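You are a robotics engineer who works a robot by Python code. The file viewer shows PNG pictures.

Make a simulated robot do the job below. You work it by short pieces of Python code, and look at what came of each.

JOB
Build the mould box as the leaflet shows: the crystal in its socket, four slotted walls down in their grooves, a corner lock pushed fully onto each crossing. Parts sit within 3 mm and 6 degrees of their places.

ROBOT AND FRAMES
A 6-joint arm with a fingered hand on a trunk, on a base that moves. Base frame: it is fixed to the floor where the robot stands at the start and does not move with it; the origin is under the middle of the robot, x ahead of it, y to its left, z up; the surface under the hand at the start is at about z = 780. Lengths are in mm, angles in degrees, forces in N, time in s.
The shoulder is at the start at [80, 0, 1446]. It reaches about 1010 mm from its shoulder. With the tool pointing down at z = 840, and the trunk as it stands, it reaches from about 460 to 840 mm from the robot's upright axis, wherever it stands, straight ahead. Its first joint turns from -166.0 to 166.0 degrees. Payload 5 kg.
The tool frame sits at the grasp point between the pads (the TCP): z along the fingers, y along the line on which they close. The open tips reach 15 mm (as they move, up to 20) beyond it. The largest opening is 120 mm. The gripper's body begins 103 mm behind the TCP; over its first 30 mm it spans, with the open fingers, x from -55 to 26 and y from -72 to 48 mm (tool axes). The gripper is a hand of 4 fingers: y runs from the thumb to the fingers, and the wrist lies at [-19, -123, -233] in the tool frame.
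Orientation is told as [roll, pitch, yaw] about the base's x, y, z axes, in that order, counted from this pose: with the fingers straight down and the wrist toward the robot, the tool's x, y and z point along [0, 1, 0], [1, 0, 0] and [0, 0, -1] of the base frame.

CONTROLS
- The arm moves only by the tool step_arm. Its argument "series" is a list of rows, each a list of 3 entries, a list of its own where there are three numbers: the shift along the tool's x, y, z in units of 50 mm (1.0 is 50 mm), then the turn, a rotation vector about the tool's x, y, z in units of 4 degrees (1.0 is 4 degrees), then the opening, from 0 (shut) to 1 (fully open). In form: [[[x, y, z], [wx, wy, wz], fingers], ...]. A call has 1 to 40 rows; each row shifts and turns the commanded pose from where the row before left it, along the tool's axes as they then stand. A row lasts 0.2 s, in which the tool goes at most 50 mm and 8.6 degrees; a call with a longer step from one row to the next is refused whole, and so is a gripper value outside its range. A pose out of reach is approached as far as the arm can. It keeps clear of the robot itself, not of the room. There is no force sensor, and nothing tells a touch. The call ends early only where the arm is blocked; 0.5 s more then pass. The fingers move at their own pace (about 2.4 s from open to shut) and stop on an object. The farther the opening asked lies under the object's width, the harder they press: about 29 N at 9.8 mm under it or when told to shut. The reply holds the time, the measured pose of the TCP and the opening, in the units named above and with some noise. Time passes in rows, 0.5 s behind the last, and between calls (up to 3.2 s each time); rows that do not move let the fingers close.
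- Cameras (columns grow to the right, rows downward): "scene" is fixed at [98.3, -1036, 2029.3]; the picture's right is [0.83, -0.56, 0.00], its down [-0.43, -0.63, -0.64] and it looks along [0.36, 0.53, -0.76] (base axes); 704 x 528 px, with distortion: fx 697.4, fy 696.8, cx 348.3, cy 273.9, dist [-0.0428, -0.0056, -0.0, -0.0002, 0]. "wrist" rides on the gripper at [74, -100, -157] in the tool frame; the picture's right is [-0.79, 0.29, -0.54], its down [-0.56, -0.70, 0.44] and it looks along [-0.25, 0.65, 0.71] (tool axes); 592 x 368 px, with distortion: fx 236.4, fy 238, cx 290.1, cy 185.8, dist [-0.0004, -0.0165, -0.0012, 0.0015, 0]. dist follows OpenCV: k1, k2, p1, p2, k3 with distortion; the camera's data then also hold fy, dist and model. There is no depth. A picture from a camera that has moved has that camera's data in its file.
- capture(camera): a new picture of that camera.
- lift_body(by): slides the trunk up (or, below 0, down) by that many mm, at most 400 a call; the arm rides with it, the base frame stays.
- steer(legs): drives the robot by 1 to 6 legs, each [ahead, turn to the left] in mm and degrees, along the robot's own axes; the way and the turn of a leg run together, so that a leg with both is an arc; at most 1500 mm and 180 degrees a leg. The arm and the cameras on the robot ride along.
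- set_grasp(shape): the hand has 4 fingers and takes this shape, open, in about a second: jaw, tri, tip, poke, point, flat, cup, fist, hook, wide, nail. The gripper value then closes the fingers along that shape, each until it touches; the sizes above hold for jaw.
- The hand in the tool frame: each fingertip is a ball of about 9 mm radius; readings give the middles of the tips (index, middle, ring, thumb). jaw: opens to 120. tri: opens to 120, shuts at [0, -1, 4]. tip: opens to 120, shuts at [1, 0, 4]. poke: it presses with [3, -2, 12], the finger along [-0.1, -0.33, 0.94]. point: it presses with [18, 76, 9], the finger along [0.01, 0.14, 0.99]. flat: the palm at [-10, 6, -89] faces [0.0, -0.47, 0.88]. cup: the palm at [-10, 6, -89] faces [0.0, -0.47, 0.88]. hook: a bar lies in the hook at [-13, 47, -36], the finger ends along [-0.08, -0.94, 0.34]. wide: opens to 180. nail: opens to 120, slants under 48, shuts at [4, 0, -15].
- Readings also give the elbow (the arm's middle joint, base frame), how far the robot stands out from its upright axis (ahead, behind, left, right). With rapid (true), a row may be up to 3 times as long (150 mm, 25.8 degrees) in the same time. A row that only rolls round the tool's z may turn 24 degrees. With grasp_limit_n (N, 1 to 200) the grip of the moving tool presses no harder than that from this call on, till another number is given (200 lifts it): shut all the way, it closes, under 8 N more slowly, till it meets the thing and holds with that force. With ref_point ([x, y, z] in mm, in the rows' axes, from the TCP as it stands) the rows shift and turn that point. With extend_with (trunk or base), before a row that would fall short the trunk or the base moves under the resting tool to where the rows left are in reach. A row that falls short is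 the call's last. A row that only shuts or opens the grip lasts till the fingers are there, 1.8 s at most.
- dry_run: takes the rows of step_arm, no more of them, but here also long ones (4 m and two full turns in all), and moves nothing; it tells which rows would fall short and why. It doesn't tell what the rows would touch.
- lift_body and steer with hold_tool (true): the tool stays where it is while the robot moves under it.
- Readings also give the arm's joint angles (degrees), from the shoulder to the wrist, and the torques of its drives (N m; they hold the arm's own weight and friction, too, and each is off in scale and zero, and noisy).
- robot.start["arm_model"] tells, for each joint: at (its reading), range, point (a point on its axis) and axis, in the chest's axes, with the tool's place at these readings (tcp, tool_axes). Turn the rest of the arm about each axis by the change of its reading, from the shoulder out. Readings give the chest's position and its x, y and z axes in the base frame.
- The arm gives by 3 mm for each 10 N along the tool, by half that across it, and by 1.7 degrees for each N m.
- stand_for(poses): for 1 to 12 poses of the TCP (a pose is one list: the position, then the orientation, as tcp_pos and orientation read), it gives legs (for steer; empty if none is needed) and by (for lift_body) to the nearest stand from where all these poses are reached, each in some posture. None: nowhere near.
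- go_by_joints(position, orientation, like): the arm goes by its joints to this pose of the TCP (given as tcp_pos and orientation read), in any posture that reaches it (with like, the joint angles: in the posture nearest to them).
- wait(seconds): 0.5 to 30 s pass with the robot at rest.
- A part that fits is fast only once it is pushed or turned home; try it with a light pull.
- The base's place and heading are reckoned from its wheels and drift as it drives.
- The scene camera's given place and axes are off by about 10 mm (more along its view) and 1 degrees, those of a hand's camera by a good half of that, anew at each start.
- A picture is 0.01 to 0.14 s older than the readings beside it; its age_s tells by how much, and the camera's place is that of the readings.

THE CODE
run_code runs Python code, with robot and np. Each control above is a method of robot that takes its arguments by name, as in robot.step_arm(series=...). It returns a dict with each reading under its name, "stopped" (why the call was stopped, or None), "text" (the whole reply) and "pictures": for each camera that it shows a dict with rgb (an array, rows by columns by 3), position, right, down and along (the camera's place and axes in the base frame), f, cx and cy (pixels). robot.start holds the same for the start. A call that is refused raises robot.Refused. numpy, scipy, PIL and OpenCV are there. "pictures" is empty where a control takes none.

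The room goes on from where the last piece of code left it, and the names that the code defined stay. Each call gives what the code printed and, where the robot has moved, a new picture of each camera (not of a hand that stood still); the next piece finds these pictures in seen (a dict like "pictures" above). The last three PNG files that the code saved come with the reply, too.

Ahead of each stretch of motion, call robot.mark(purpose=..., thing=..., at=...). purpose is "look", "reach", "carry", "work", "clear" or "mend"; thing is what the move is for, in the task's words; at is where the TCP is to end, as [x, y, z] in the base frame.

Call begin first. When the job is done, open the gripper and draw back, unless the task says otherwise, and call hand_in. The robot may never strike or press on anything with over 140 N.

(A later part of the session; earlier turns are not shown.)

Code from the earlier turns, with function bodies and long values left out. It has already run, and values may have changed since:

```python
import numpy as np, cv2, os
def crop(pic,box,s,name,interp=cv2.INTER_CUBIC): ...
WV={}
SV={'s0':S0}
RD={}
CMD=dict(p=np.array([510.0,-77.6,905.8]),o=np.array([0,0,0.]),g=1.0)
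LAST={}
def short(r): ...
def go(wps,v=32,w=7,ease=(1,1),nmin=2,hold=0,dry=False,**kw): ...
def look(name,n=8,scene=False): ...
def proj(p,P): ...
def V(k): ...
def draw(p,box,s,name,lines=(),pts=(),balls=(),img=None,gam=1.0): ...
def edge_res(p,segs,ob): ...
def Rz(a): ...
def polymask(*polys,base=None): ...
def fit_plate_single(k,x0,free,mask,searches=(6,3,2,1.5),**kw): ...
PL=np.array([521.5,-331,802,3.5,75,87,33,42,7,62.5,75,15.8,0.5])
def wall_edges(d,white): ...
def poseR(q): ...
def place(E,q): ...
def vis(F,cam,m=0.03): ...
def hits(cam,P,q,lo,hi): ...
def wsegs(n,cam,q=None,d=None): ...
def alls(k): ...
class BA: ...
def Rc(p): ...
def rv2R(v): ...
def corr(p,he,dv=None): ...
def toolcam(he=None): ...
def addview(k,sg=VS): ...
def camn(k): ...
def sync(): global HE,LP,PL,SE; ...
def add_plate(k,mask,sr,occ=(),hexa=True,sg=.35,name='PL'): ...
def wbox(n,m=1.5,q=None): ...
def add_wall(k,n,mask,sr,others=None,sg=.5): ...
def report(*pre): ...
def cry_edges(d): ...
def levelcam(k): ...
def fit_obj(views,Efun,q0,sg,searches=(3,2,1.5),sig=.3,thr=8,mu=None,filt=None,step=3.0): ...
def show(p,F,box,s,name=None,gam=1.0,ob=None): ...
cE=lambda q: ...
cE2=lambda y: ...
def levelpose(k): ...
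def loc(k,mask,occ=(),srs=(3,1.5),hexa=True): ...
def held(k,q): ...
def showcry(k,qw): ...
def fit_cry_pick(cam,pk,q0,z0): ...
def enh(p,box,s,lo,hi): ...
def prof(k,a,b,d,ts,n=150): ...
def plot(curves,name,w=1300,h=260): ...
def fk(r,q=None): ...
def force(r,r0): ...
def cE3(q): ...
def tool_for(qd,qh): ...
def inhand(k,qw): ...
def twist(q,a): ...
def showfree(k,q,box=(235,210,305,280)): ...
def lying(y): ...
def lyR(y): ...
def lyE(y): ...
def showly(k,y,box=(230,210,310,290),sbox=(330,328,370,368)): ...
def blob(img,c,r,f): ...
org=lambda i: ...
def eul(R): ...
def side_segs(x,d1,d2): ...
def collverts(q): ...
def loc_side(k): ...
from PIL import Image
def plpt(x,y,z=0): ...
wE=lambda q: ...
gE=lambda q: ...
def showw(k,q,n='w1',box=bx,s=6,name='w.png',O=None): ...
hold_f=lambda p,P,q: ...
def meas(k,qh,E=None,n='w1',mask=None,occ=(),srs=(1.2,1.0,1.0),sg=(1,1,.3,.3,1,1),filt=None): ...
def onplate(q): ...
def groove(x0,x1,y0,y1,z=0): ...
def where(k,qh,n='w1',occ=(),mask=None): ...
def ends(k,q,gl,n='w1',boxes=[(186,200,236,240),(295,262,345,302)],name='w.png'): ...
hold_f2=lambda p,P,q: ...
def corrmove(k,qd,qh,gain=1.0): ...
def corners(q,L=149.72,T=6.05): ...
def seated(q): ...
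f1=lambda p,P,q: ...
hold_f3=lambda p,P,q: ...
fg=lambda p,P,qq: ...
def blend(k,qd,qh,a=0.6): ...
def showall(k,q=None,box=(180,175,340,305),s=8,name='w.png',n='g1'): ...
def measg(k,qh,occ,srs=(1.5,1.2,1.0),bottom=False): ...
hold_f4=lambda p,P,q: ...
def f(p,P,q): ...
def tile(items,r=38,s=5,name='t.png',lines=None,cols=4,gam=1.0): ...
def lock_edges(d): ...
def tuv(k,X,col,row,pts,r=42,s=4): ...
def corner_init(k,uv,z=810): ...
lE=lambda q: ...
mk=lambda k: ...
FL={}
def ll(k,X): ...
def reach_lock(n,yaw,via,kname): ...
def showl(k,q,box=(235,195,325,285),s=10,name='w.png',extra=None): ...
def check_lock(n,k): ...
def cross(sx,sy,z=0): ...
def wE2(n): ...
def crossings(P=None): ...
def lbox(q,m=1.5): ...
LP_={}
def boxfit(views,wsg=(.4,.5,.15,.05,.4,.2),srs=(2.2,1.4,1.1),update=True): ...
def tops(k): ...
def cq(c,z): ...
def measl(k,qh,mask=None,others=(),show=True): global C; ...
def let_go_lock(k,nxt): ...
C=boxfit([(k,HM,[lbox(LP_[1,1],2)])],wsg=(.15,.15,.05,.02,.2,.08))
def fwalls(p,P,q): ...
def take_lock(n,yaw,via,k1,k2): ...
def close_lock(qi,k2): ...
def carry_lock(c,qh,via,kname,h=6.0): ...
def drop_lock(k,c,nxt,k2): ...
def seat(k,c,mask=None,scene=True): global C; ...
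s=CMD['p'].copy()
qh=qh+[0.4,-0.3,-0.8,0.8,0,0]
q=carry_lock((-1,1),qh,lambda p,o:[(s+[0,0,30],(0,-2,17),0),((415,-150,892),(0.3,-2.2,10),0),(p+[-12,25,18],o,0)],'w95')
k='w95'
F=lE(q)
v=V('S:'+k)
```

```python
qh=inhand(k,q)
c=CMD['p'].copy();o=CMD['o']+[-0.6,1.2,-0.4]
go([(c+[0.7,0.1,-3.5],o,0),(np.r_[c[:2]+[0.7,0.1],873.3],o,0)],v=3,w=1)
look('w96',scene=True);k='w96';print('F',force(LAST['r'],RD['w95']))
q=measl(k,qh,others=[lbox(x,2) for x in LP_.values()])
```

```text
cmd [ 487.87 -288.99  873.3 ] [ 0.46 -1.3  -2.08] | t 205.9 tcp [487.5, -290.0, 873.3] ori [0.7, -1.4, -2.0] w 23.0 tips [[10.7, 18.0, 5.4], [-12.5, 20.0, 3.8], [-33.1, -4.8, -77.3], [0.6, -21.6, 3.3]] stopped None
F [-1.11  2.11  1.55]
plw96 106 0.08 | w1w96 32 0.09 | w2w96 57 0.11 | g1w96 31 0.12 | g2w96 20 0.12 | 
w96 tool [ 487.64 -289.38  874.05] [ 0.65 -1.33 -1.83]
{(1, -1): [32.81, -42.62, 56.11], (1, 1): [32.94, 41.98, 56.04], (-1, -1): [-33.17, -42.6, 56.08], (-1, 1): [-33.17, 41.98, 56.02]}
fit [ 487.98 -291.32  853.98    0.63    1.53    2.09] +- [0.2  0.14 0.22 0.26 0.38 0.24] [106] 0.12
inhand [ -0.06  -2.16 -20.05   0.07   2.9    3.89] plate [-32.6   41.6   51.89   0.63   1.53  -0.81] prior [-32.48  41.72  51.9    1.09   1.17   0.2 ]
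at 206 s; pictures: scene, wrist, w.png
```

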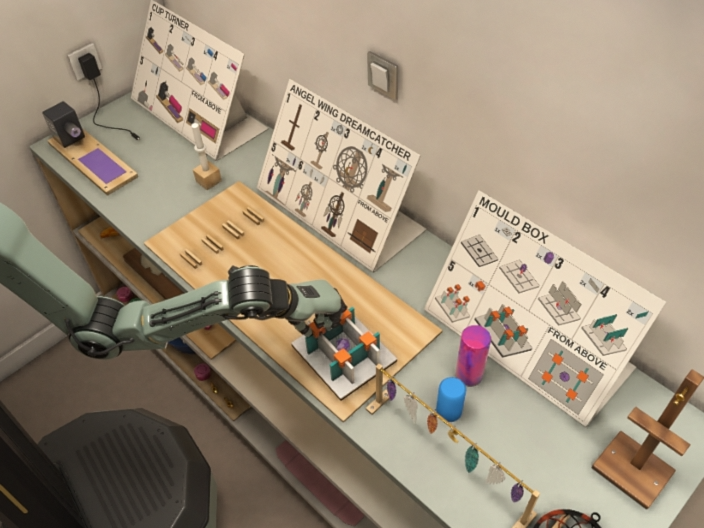

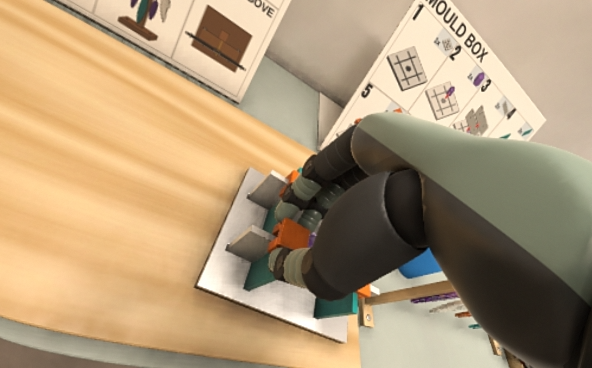

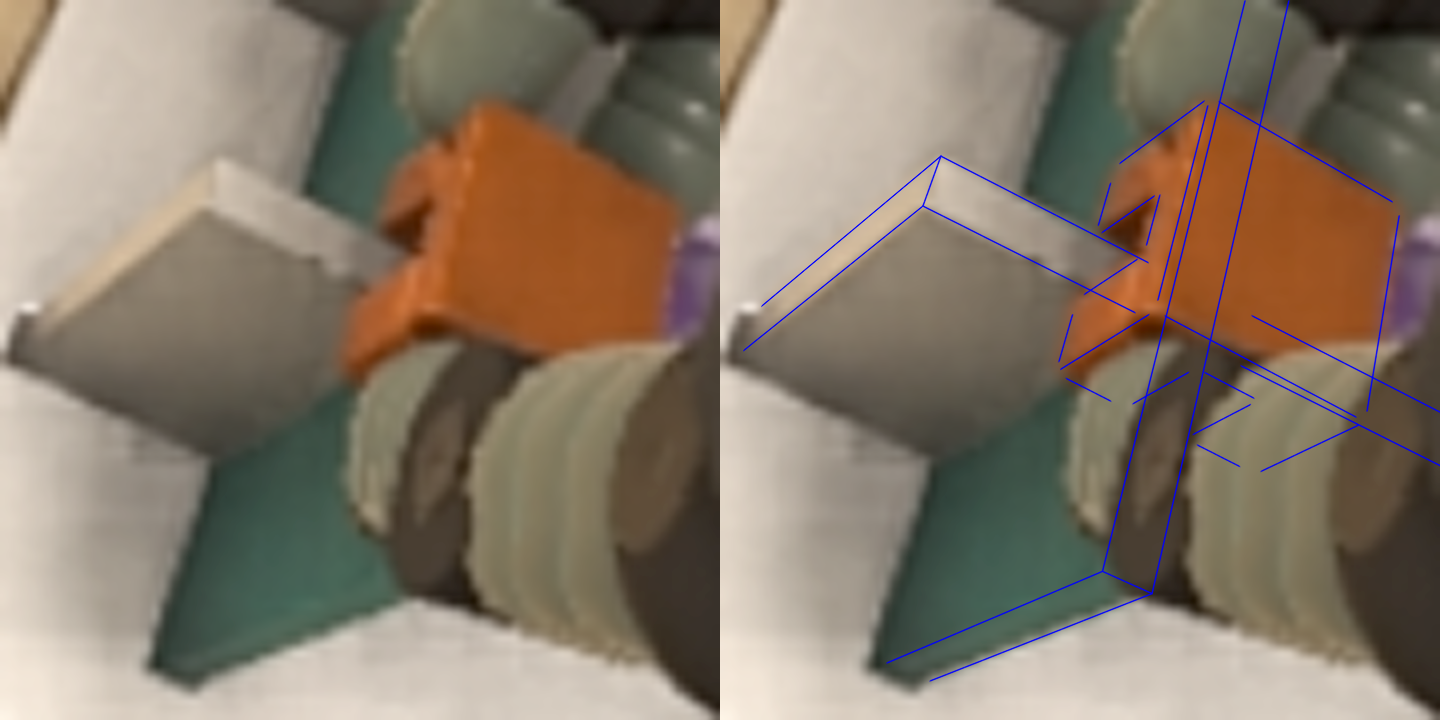

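```python
q=drop_lock('w96',(-1,1),[0,-1],'w97')
```

```text
t 207.4 tcp [487.3, -288.6, 872.6] ori [0.7, -1.3, -2.0] w 35.8 tips [[11.0, 25.0, 5.1], [-11.8, 25.0, 4.4], [-32.4, -5.1, -76.4], [0.7, -30.1, 3.0]] stopped None
cmd [ 487.87 -289.99  898.3 ] [ 0.23 -1.3  -2.08] | t 208.5 tcp [486.9, -291.1, 898.2] ori [0.1, -1.3, -1.8] w 35.7 tips [[10.8, 26.9, 5.5], [-11.6, 26.0, 3.8], [-33.0, -8.1, -65.6], [-0.3, -27.8, 2.8]] stopped None
plw97 72 0.06 | w1w97 32 0.17 | w2w97 40 0.05 | g2w97 5 0.09 | 
w97 tool [ 487.87 -291.3   897.99] [ 0.27 -1.2  -1.87]
{(1, -1): [32.84, -42.62, 56.11], (1, 1): [32.98, 42.04, 56.04], (-1, -1): [-33.05, -42.6, 56.09], (-1, 1): [-33.04, 42.05, 56.02]}
fit [ 487.43 -291.38  844.22   -1.24    0.21    2.75] +- [0.22 0.17 0.36 0.39 0.37 0.32] [87] 0.17
seat (-1, 1) [-33.16  41.58  42.13  -1.24   0.21  -0.15]
at 209 s; pictures: scene, wrist, w.png, s.png
```

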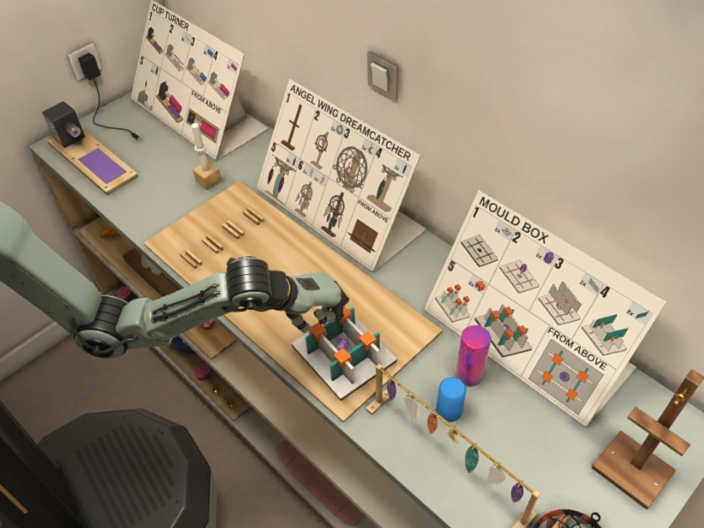

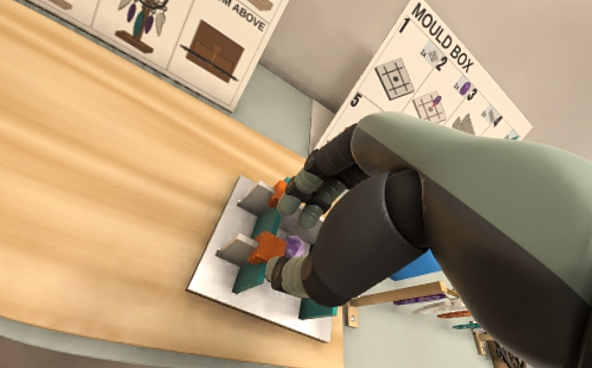

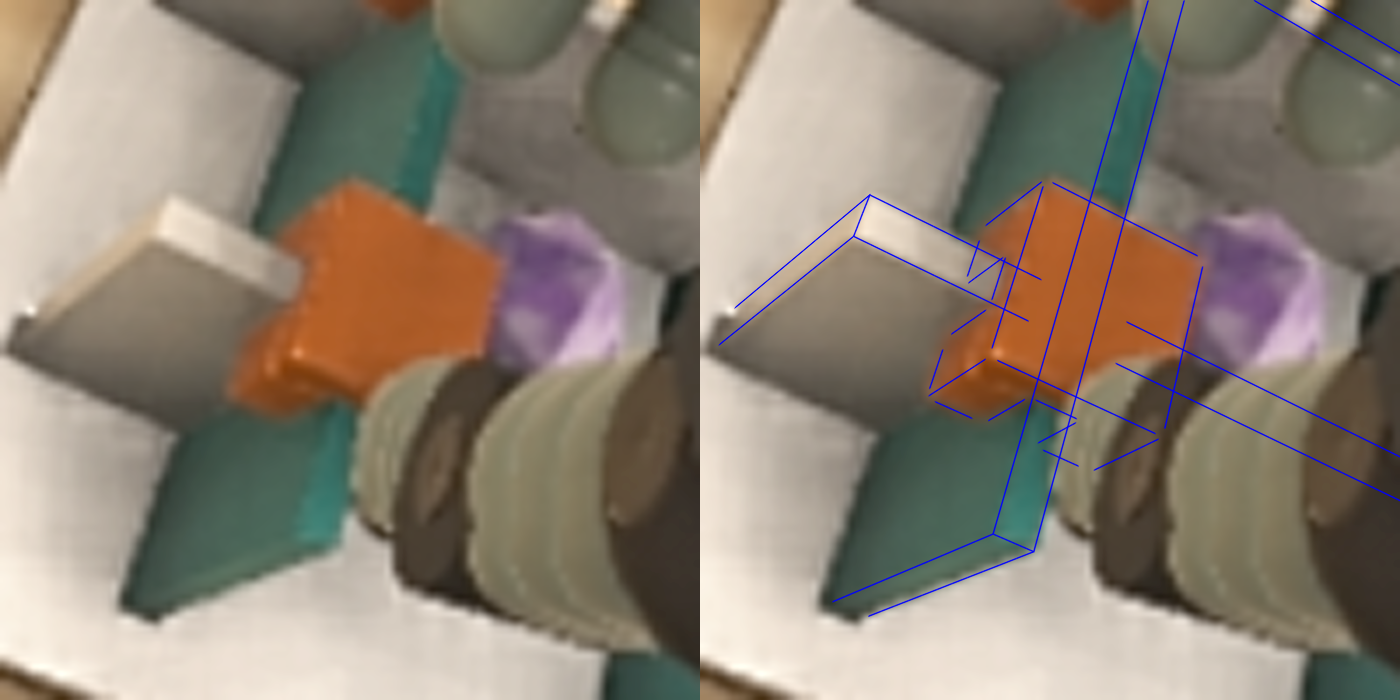

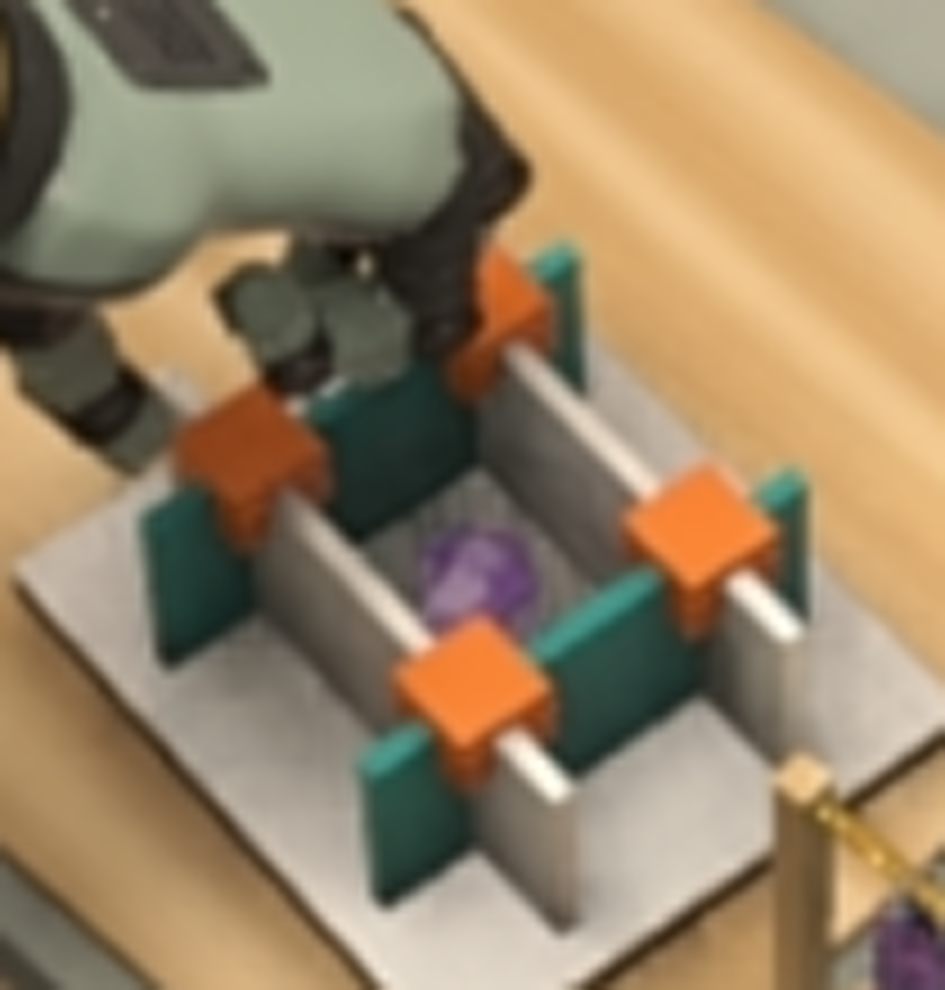

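```python
robot.mark(purpose='reach',thing='corner lock',at=[489.5,-294,880])
r=robot.set_grasp(shape='poke');CMD['g']=1.0;LAST['r']=r;print(short(r))
look('w98',scene=True)
Image.fromarray(np.clip(WV['w98']['rgb'],0,255).astype(np.uint8)).resize((1184,736),Image.BICUBIC).save('w.png');crop(SV['w98'],(270,270,400,400),8,'s.png')
```

```text
t 210.1 tcp [486.8, -291.1, 898.4] ori [0.2, -1.2, -1.9] w 0.0 tips [[3.6, 6.9, 5.3], [-11.9, -3.9, -49.6], [-32.8, -8.2, -59.2], [13.0, -0.1, -44.1]] stopped None
at 210 s; pictures: scene, wrist, w.png, s.png
```

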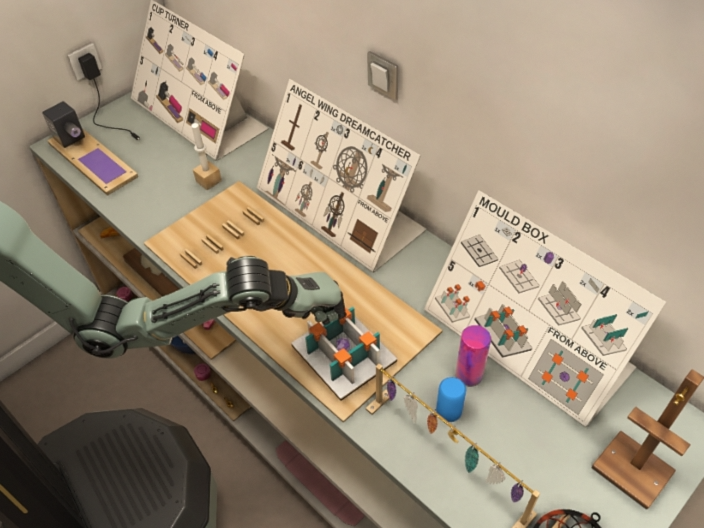

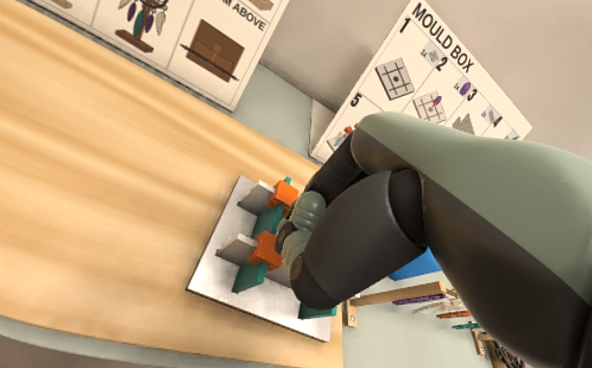

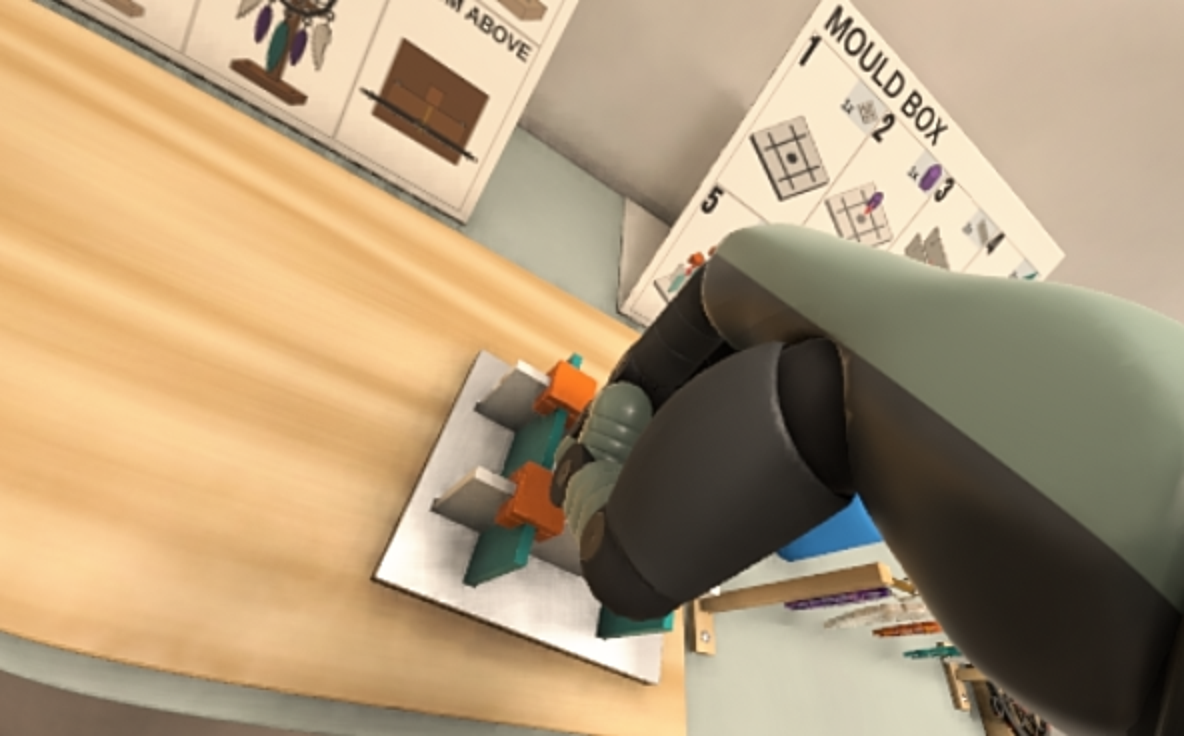

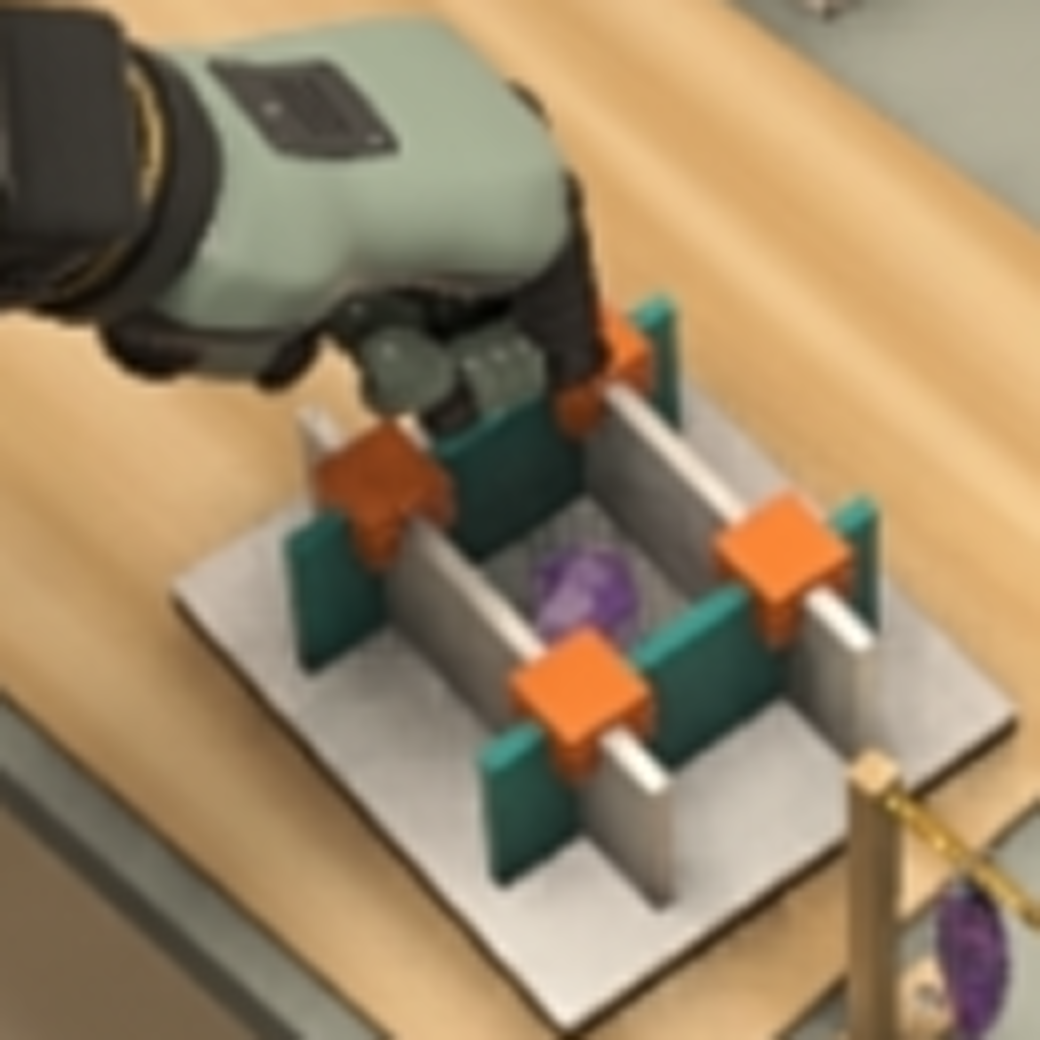

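```python
def ptgt(c,z,yaw=0): return np.r_[C[c][:2]-Rz(yaw)[:2,:2]@[4.0,3.5],z]
robot.mark(purpose='work',thing='corner lock',at=ptgt((-1,1),878).round(1).tolist())
go([(ptgt((-1,1),884),0,1.0),(ptgt((-1,1),867),0,1.0)],v=7,w=2,hold=1,grasp_limit_n=200)
look('w99',scene=True);k='w99';print('F',force(LAST['r'],RD['w98']))
MP=polymask([(272,235),(283,215),(296,190),(318,165),(350,120),(385,105),(592,140),(592,368),(490,368),(440,290),(425,255),(340,312),(300,308),(283,275),(278,258)])
def seat2(k,cs,mask,scene_mask=None):
    global C
    C=boxfit([(k,mask,[lbox(x,2) for x in LP_.values()])],wsg=(.15,.15,.05,.02,.2,.08));out={}
    for c in cs:
        q=fit_obj([(V(k),mask)],lE,np.r_[C[c][:2],LP_[c][2],0,0,PL[3]],[.25,.25,3,.5,.5,1],searches=(2,1.5,1.0),step=1.0,filt=fwalls);print('seat',c,onplate(q));out[c]=q
    return out
o_=seat2('w98',[(-1,1),(1,1)],MP);o2=seat2(k,[(-1,1),(1,1)],MP)
showl(k,o2[-1,1],extra=tops(k),box=(225,175,325,285));crop(SV[k],(290,280,395,390),9,'s.png')
```

```text
cmd [ 483.53 -294.41  867.  ] [0. 0. 0.] | t 212.1 tcp [484.2, -292.7, 879.8] ori [0.2, -1.0, -0.1] w 0.0 tips [[4.0, -0.4, 2.9], [-12.1, -5.0, -55.7], [-33.7, -7.8, -65.1], [7.3, -3.6, -49.6]] stopped None
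F [ 4.06 -0.35 19.09]
plw98 101 0.05 | w1w98 34 0.15 | w2w98 42 0.07 | g1w98 17 0.14 | g2w98 59 0.14 | 
w98 tool [ 487.77 -291.43  898.08] [ 0.12 -1.12 -1.82]
{(1, -1): [32.79, -42.63, 56.11], (1, 1): [32.93, 41.85, 56.04], (-1, -1): [-33.07, -42.61, 56.09], (-1, 1): [-33.06, 41.85, 56.02]}
fit [ 487.51 -291.23  844.76    0.12   -0.67    2.72] +- [0.2  0.15 0.44 0.39 0.3  0.36] [82] 0.25
seat (-1, 1) [-33.07  41.73  42.67   0.12  -0.67  -0.18]
fit [ 553.37 -287.99  844.25   -0.23   -0.01    2.71] +- [0.23 0.13 0.28 0.33 0.3  0.36] [76] 0.15
seat (1, 1) [32.87 41.63 42.17 -0.23 -0.01 -0.19]
plw99 104 0.06 | w1w99 33 0.11 | w2w99 43 0.07 | g1w99 1 0.07 | g2w99 45 0.13 | 
w99 tool [ 484.87 -294.28  879.02] [ 0.31 -0.84 -0.05]
{(1, -1): [32.84, -42.64, 56.11], (1, 1): [33.0, 41.63, 56.04], (-1, -1): [-33.24, -42.62, 56.08], (-1, 1): [-33.28, 41.57, 56.02]}
fit [ 487.3  -291.61  844.49    0.39    0.12    3.02] +- [0.21 0.14 0.43 0.31 0.37 0.29] [73] 0.13
seat (-1, 1) [-33.3   41.36  42.4    0.39   0.12   0.12]
fit [ 553.49 -288.16  844.09   -0.06   -0.02    2.72] +- [0.23 0.12 0.26 0.3  0.3  0.31] [77] 0.09
seat (1, 1) [32.98 41.44 42.   -0.06 -0.02 -0.18]
at 212 s; pictures: scene, wrist, w.png, s.png
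```

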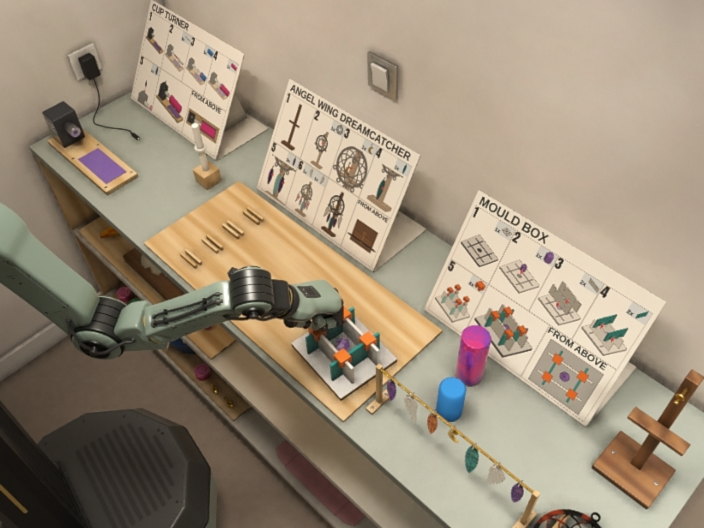

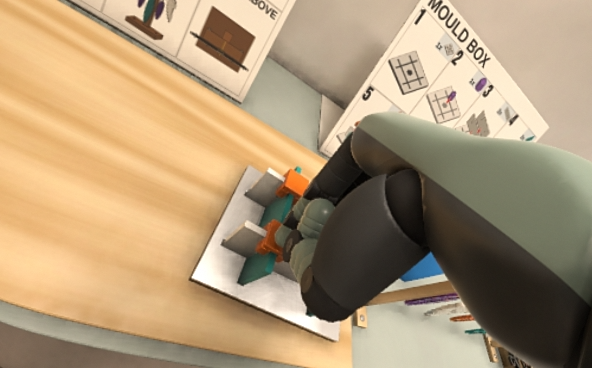

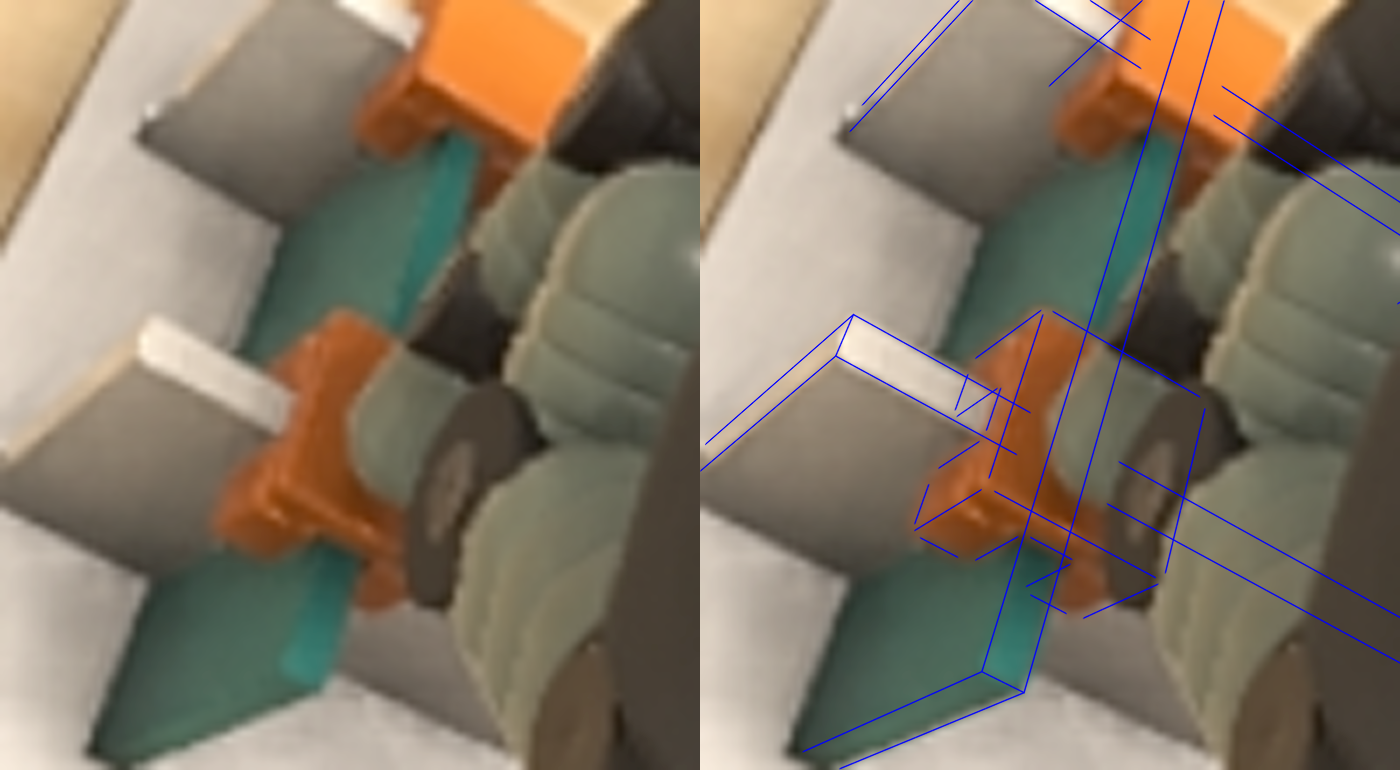

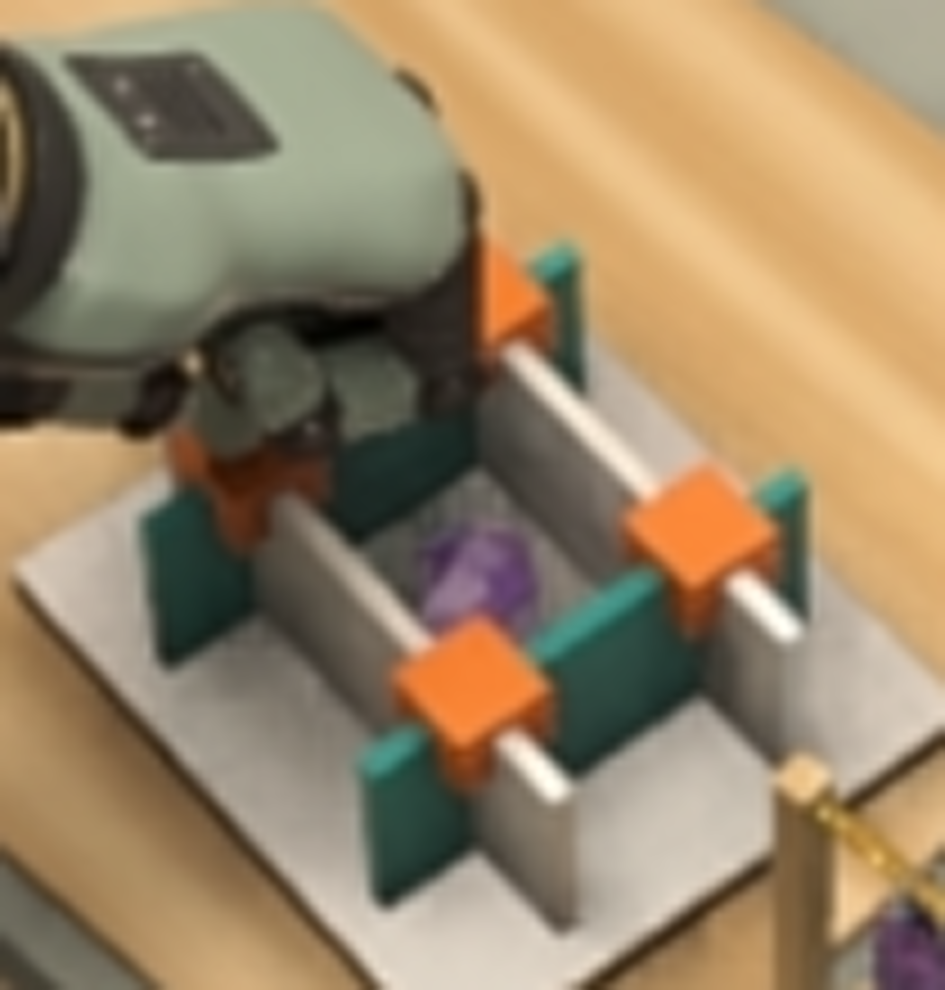

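```python
def ptgt(c,z,yaw=0): return np.r_[C[c][:2]-Rz(yaw)[:2,:2]@[0.8,3.8],z]
for i,c in enumerate([(1,1),(1,-1),(-1,-1)]):
    s=CMD['p'].copy();t=ptgt(c,867.5);up=np.r_[s[:2],887];dn=np.r_[t[:2],888]
    robot.mark(purpose='work',thing='corner lock',at=ptgt(c,879).round(1).tolist())
    go([(up,0,1.0),((up+dn)/2+[0,0,8],0,1.0),(dn,0,1.0),(t,0,1.0)],v=11,hold=1)
    k='w10%d'%i;look(k,scene=True);print(c,'F',force(LAST['r'],RD['w98']))
    if LAST['r']['stopped'] or LAST['r']['tcp_pos'][2]>882.5: print('check');break
tile([('w100',np.r_[C[1,1][:2],860]),('w101',np.r_[C[1,-1][:2],860]),('w102',np.r_[C[-1,-1][:2],860])],r=40,s=6,cols=3)
```

```text
cmd [ 552.7  -291.78  867.5 ] [0. 0. 0.] | t 215.2 tcp [554.5, -291.6, 879.3] ori [0.1, -0.9, -0.1] w 0.0 tips [[3.7, -1.7, 2.7], [-12.1, -5.0, -55.7], [-33.7, -7.8, -65.1], [8.5, -4.8, -47.1]] stopped None
(1, 1) F [ 0.38  0.8  15.57]
cmd [ 556.81 -375.95  867.5 ] [0. 0. 0.] | t 219.0 tcp [558.4, -376.8, 878.4] ori [0.0, -0.7, 0.2] w 0.0 tips [[3.7, -1.7, 2.7], [-12.1, -5.0, -55.7], [-33.7, -7.8, -65.1], [7.7, -3.7, -49.1]] stopped None
(1, -1) F [-0.45  0.7  12.63]
cmd [ 490.81 -379.27  867.5 ] [0. 0. 0.] | t 222.3 tcp [492.5, -380.5, 878.0] ori [0.0, -0.7, 0.3] w 0.0 tips [[4.4, -0.9, 2.9], [-12.1, -5.0, -55.7], [-33.7, -7.8, -65.1], [7.7, -3.7, -49.1]] stopped None
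(-1, -1) F [ 2.36 -0.46 15.02]
at 222 s; pictures: scene, wrist, t.png
```

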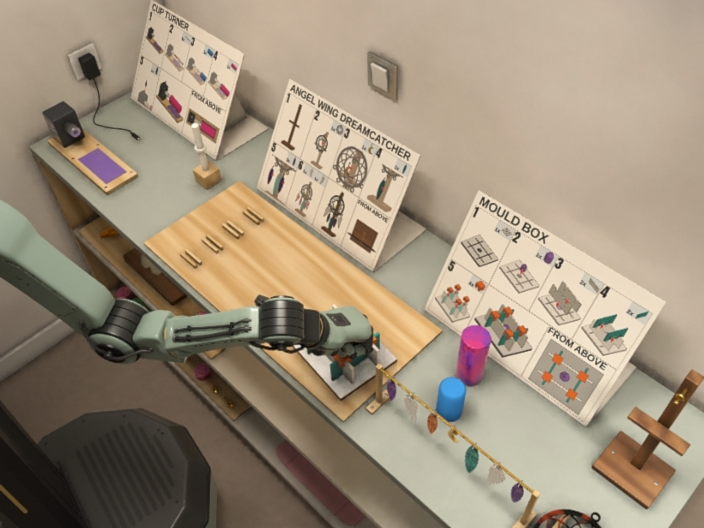

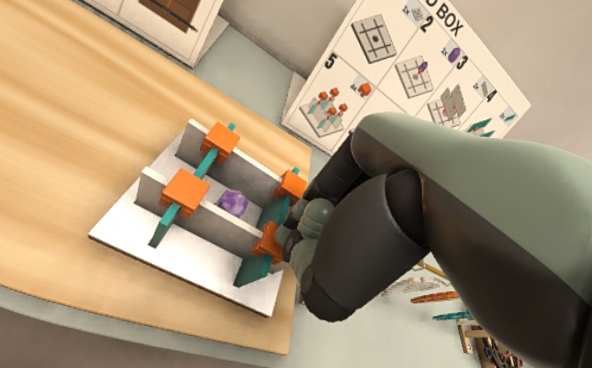

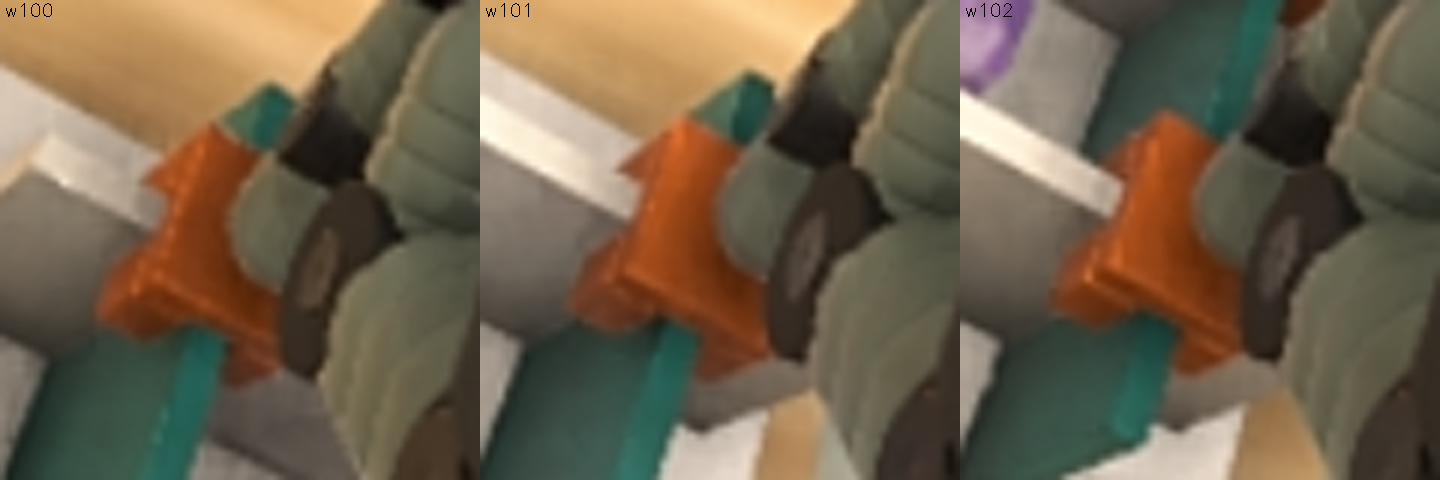

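```python
k='w102';o2=seat2(k,[(-1,1),(1,1),(1,-1),(-1,-1)],MP)
def marks(k,X):
    c=min(C,key=lambda c:np.linalg.norm(C[c][:2]-X[:2]));R=Rz(PL[3]);L=[]
    for e in(-1,1): L.append((C[c]+R@[-13.1,e*13.1,0],C[c]+R@[-13.1,e*8,0]))
    return np.array(L)
it=[('w102',np.r_[C[-1,1][:2],855]),('w102',np.r_[C[1,1][:2],855]),('w102',np.r_[C[1,-1][:2],855])]
tile(it,r=30,s=8,cols=3,gam=.7,name='t.png');tile(it,r=30,s=8,cols=3,gam=.7,name='t2.png',lines=marks)
# lock proportions from the close side view
from scipy.optimize import least_squares
v=V('w36');uv=(np.array([(447,95),(556,119),(408,549),(308,526),(213,31),(168,173),(110,291),(63,441),(441,641)])+.5)/6-.5+[205,70]
def res(x):
    R=poseR(x[:6]);A=26.2;a=A/2;H,t,s=x[6:9]
    P=np.array([(-a,a,H-t),(-a,a,H),(-a,-a,H),(-a,-a,H-t),(-a,a,0),(-a,s/2,0),(-a,-s/2,0),(-a,-a,0),(a,-a,H)])
    return (proj(v,P@R.T+x[:3])-uv).ravel()
best=min((least_squares(res,np.r_[409.8,-225,788,0,0,y,21.5,7,7]) for y in (0,90,180,270)),key=lambda r:r.cost);print(best.x,np.abs(best.fun).max())
```

```text
plw102 119 0.07 | w1w102 91 0.11 | w2w102 109 0.07 | g1w102 40 0.11 | g2w102 54 0.17 | 
w102 tool [ 492.39 -380.25  879.4 ] [-0.09 -0.69  0.3 ]
{(1, -1): [33.01, -42.16, 56.11], (1, 1): [33.17, 41.91, 56.05], (-1, -1): [-33.11, -42.14, 56.09], (-1, 1): [-33.08, 41.82, 56.03]}
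fit [ 487.43 -291.41  844.8     0.39   -0.61    3.04] +- [0.15 0.11 0.24 0.31 0.19 0.22] [150] 0.14
seat (-1, 1) [-33.16  41.55  42.72   0.39  -0.61   0.14]
fit [ 553.59 -287.72  843.53    0.1    -0.78    3.22] +- [0.22 0.12 0.23 0.33 0.22 0.33] [121] 0.14
seat (1, 1) [33.1  41.88 41.44  0.1  -0.78  0.32]
fit [ 557.8  -371.56  843.7    -0.11   -0.13    2.65] +- [0.23 0.12 0.26 0.3  0.28 0.33] [79] 0.11
seat (1, -1) [ 33.06 -42.06  41.62  -0.11  -0.13  -0.26]
fit [ 491.76 -375.09  843.7    -0.93   -0.62    3.08] +- [0.2  0.14 0.42 0.32 0.31 0.32] [82] 0.28
seat (-1, -1) [-33.07 -42.24  41.62  -0.93  -0.62   0.18]
[ 412.77 -223.77  788.29   -0.06   -0.54    1.26   20.54    6.03    7.72] 1.1053212162126727
at 222 s; pictures: t.png, t2.png
```

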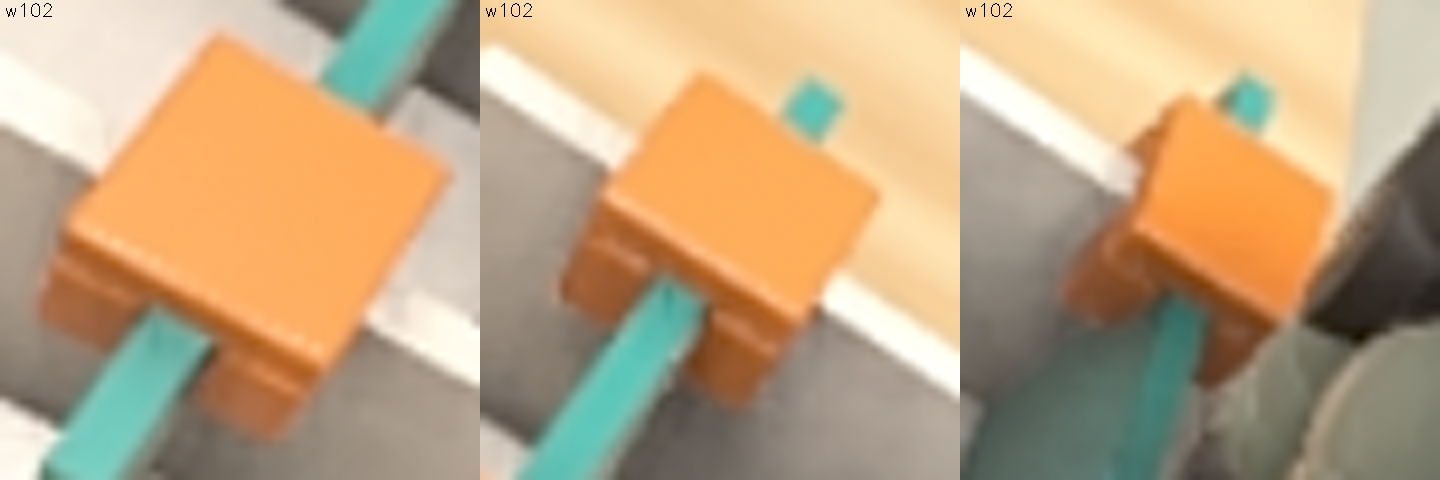

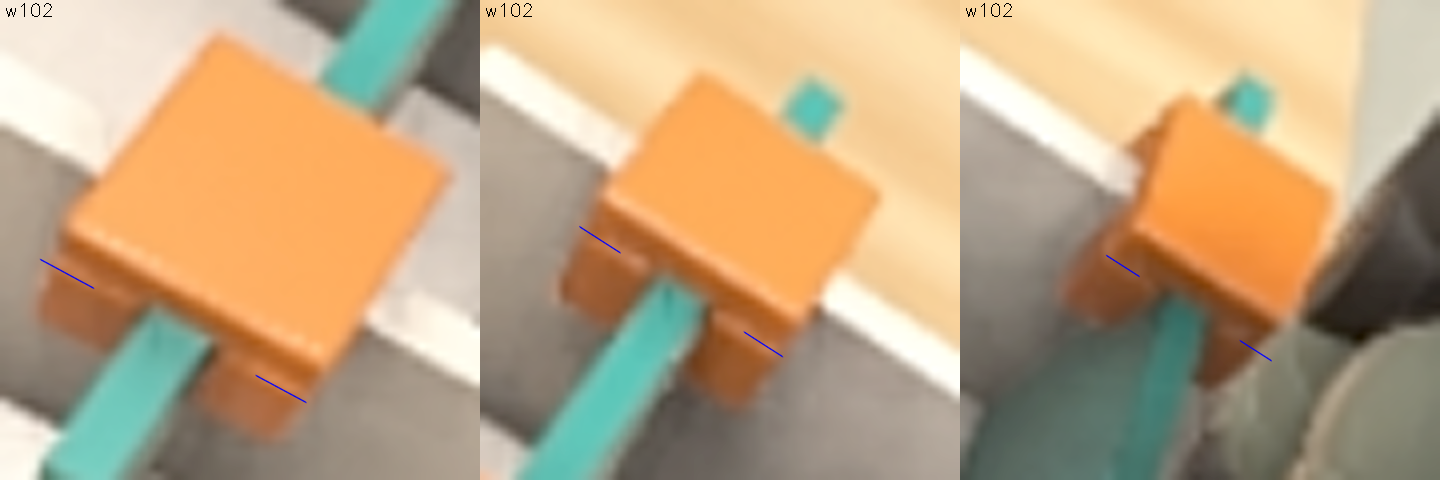

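```python
robot.mark(purpose='work',thing='corner lock',at=[491,-379.5,878])
go([(CMD['p']+[-0.5,0,-13],0,1.0)],v=6,hold=1)
look('w103',scene=True);k='w103';print('F',force(LAST['r'],RD['w98']))
o3=seat2(k,[(-1,1),(1,1),(1,-1),(-1,-1)],MP)
tile([('w102',np.r_[C[-1,-1][:2],860]),('w103',np.r_[C[-1,-1][:2],860])],r=32,s=11,cols=2,gam=.8)
```

```text
cmd [ 490.31 -379.27  854.5 ] [0. 0. 0.] | t 223.8 tcp [493.3, -380.6, 878.7] ori [-0.3, -1.6, 0.4] w 0.0 tips [[4.5, -2.3, 2.7], [-12.1, -5.0, -55.7], [-33.7, -7.8, -65.1], [8.1, -4.8, -48.4]] stopped None
F [ 3.49 -0.73 34.  ]
plw103 120 0.07 | w1w103 91 0.14 | w2w103 109 0.1 | g1w103 44 0.13 | g2w103 57 0.14 | 
w103 tool [ 492.87 -380.51  878.62] [-0.18 -1.53  0.31]
{(1, -1): [33.09, -42.06, 56.11], (1, 1): [33.23, 41.94, 56.06], (-1, -1): [-33.23, -42.05, 56.09], (-1, 1): [-33.14, 41.83, 56.03]}
fit [ 487.3  -291.42  844.72    0.39   -0.84    2.92] +- [0.15 0.11 0.24 0.31 0.18 0.22] [149] 0.11
seat (-1, 1) [-33.29  41.54  42.63   0.39  -0.84   0.02]
fit [ 553.65 -287.72  843.56    0.15   -0.83    3.43] +- [0.22 0.12 0.23 0.33 0.23 0.33] [120] 0.16
seat (1, 1) [33.16 41.88 41.47  0.15 -0.83  0.53]
fit [ 557.84 -371.53  843.66   -0.13   -0.02    2.23] +- [0.24 0.12 0.25 0.31 0.28 0.32] [81] 0.12
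seat (1, -1) [ 33.1  -42.03  41.58  -0.13  -0.02  -0.68]
fit [ 491.65 -375.14  843.66   -0.85   -0.78    3.01] +- [0.2  0.14 0.43 0.32 0.31 0.33] [83] 0.3
seat (-1, -1) [-33.19 -42.29  41.57  -0.85  -0.78   0.11]
at 224 s; pictures: scene, wrist, t.png
```

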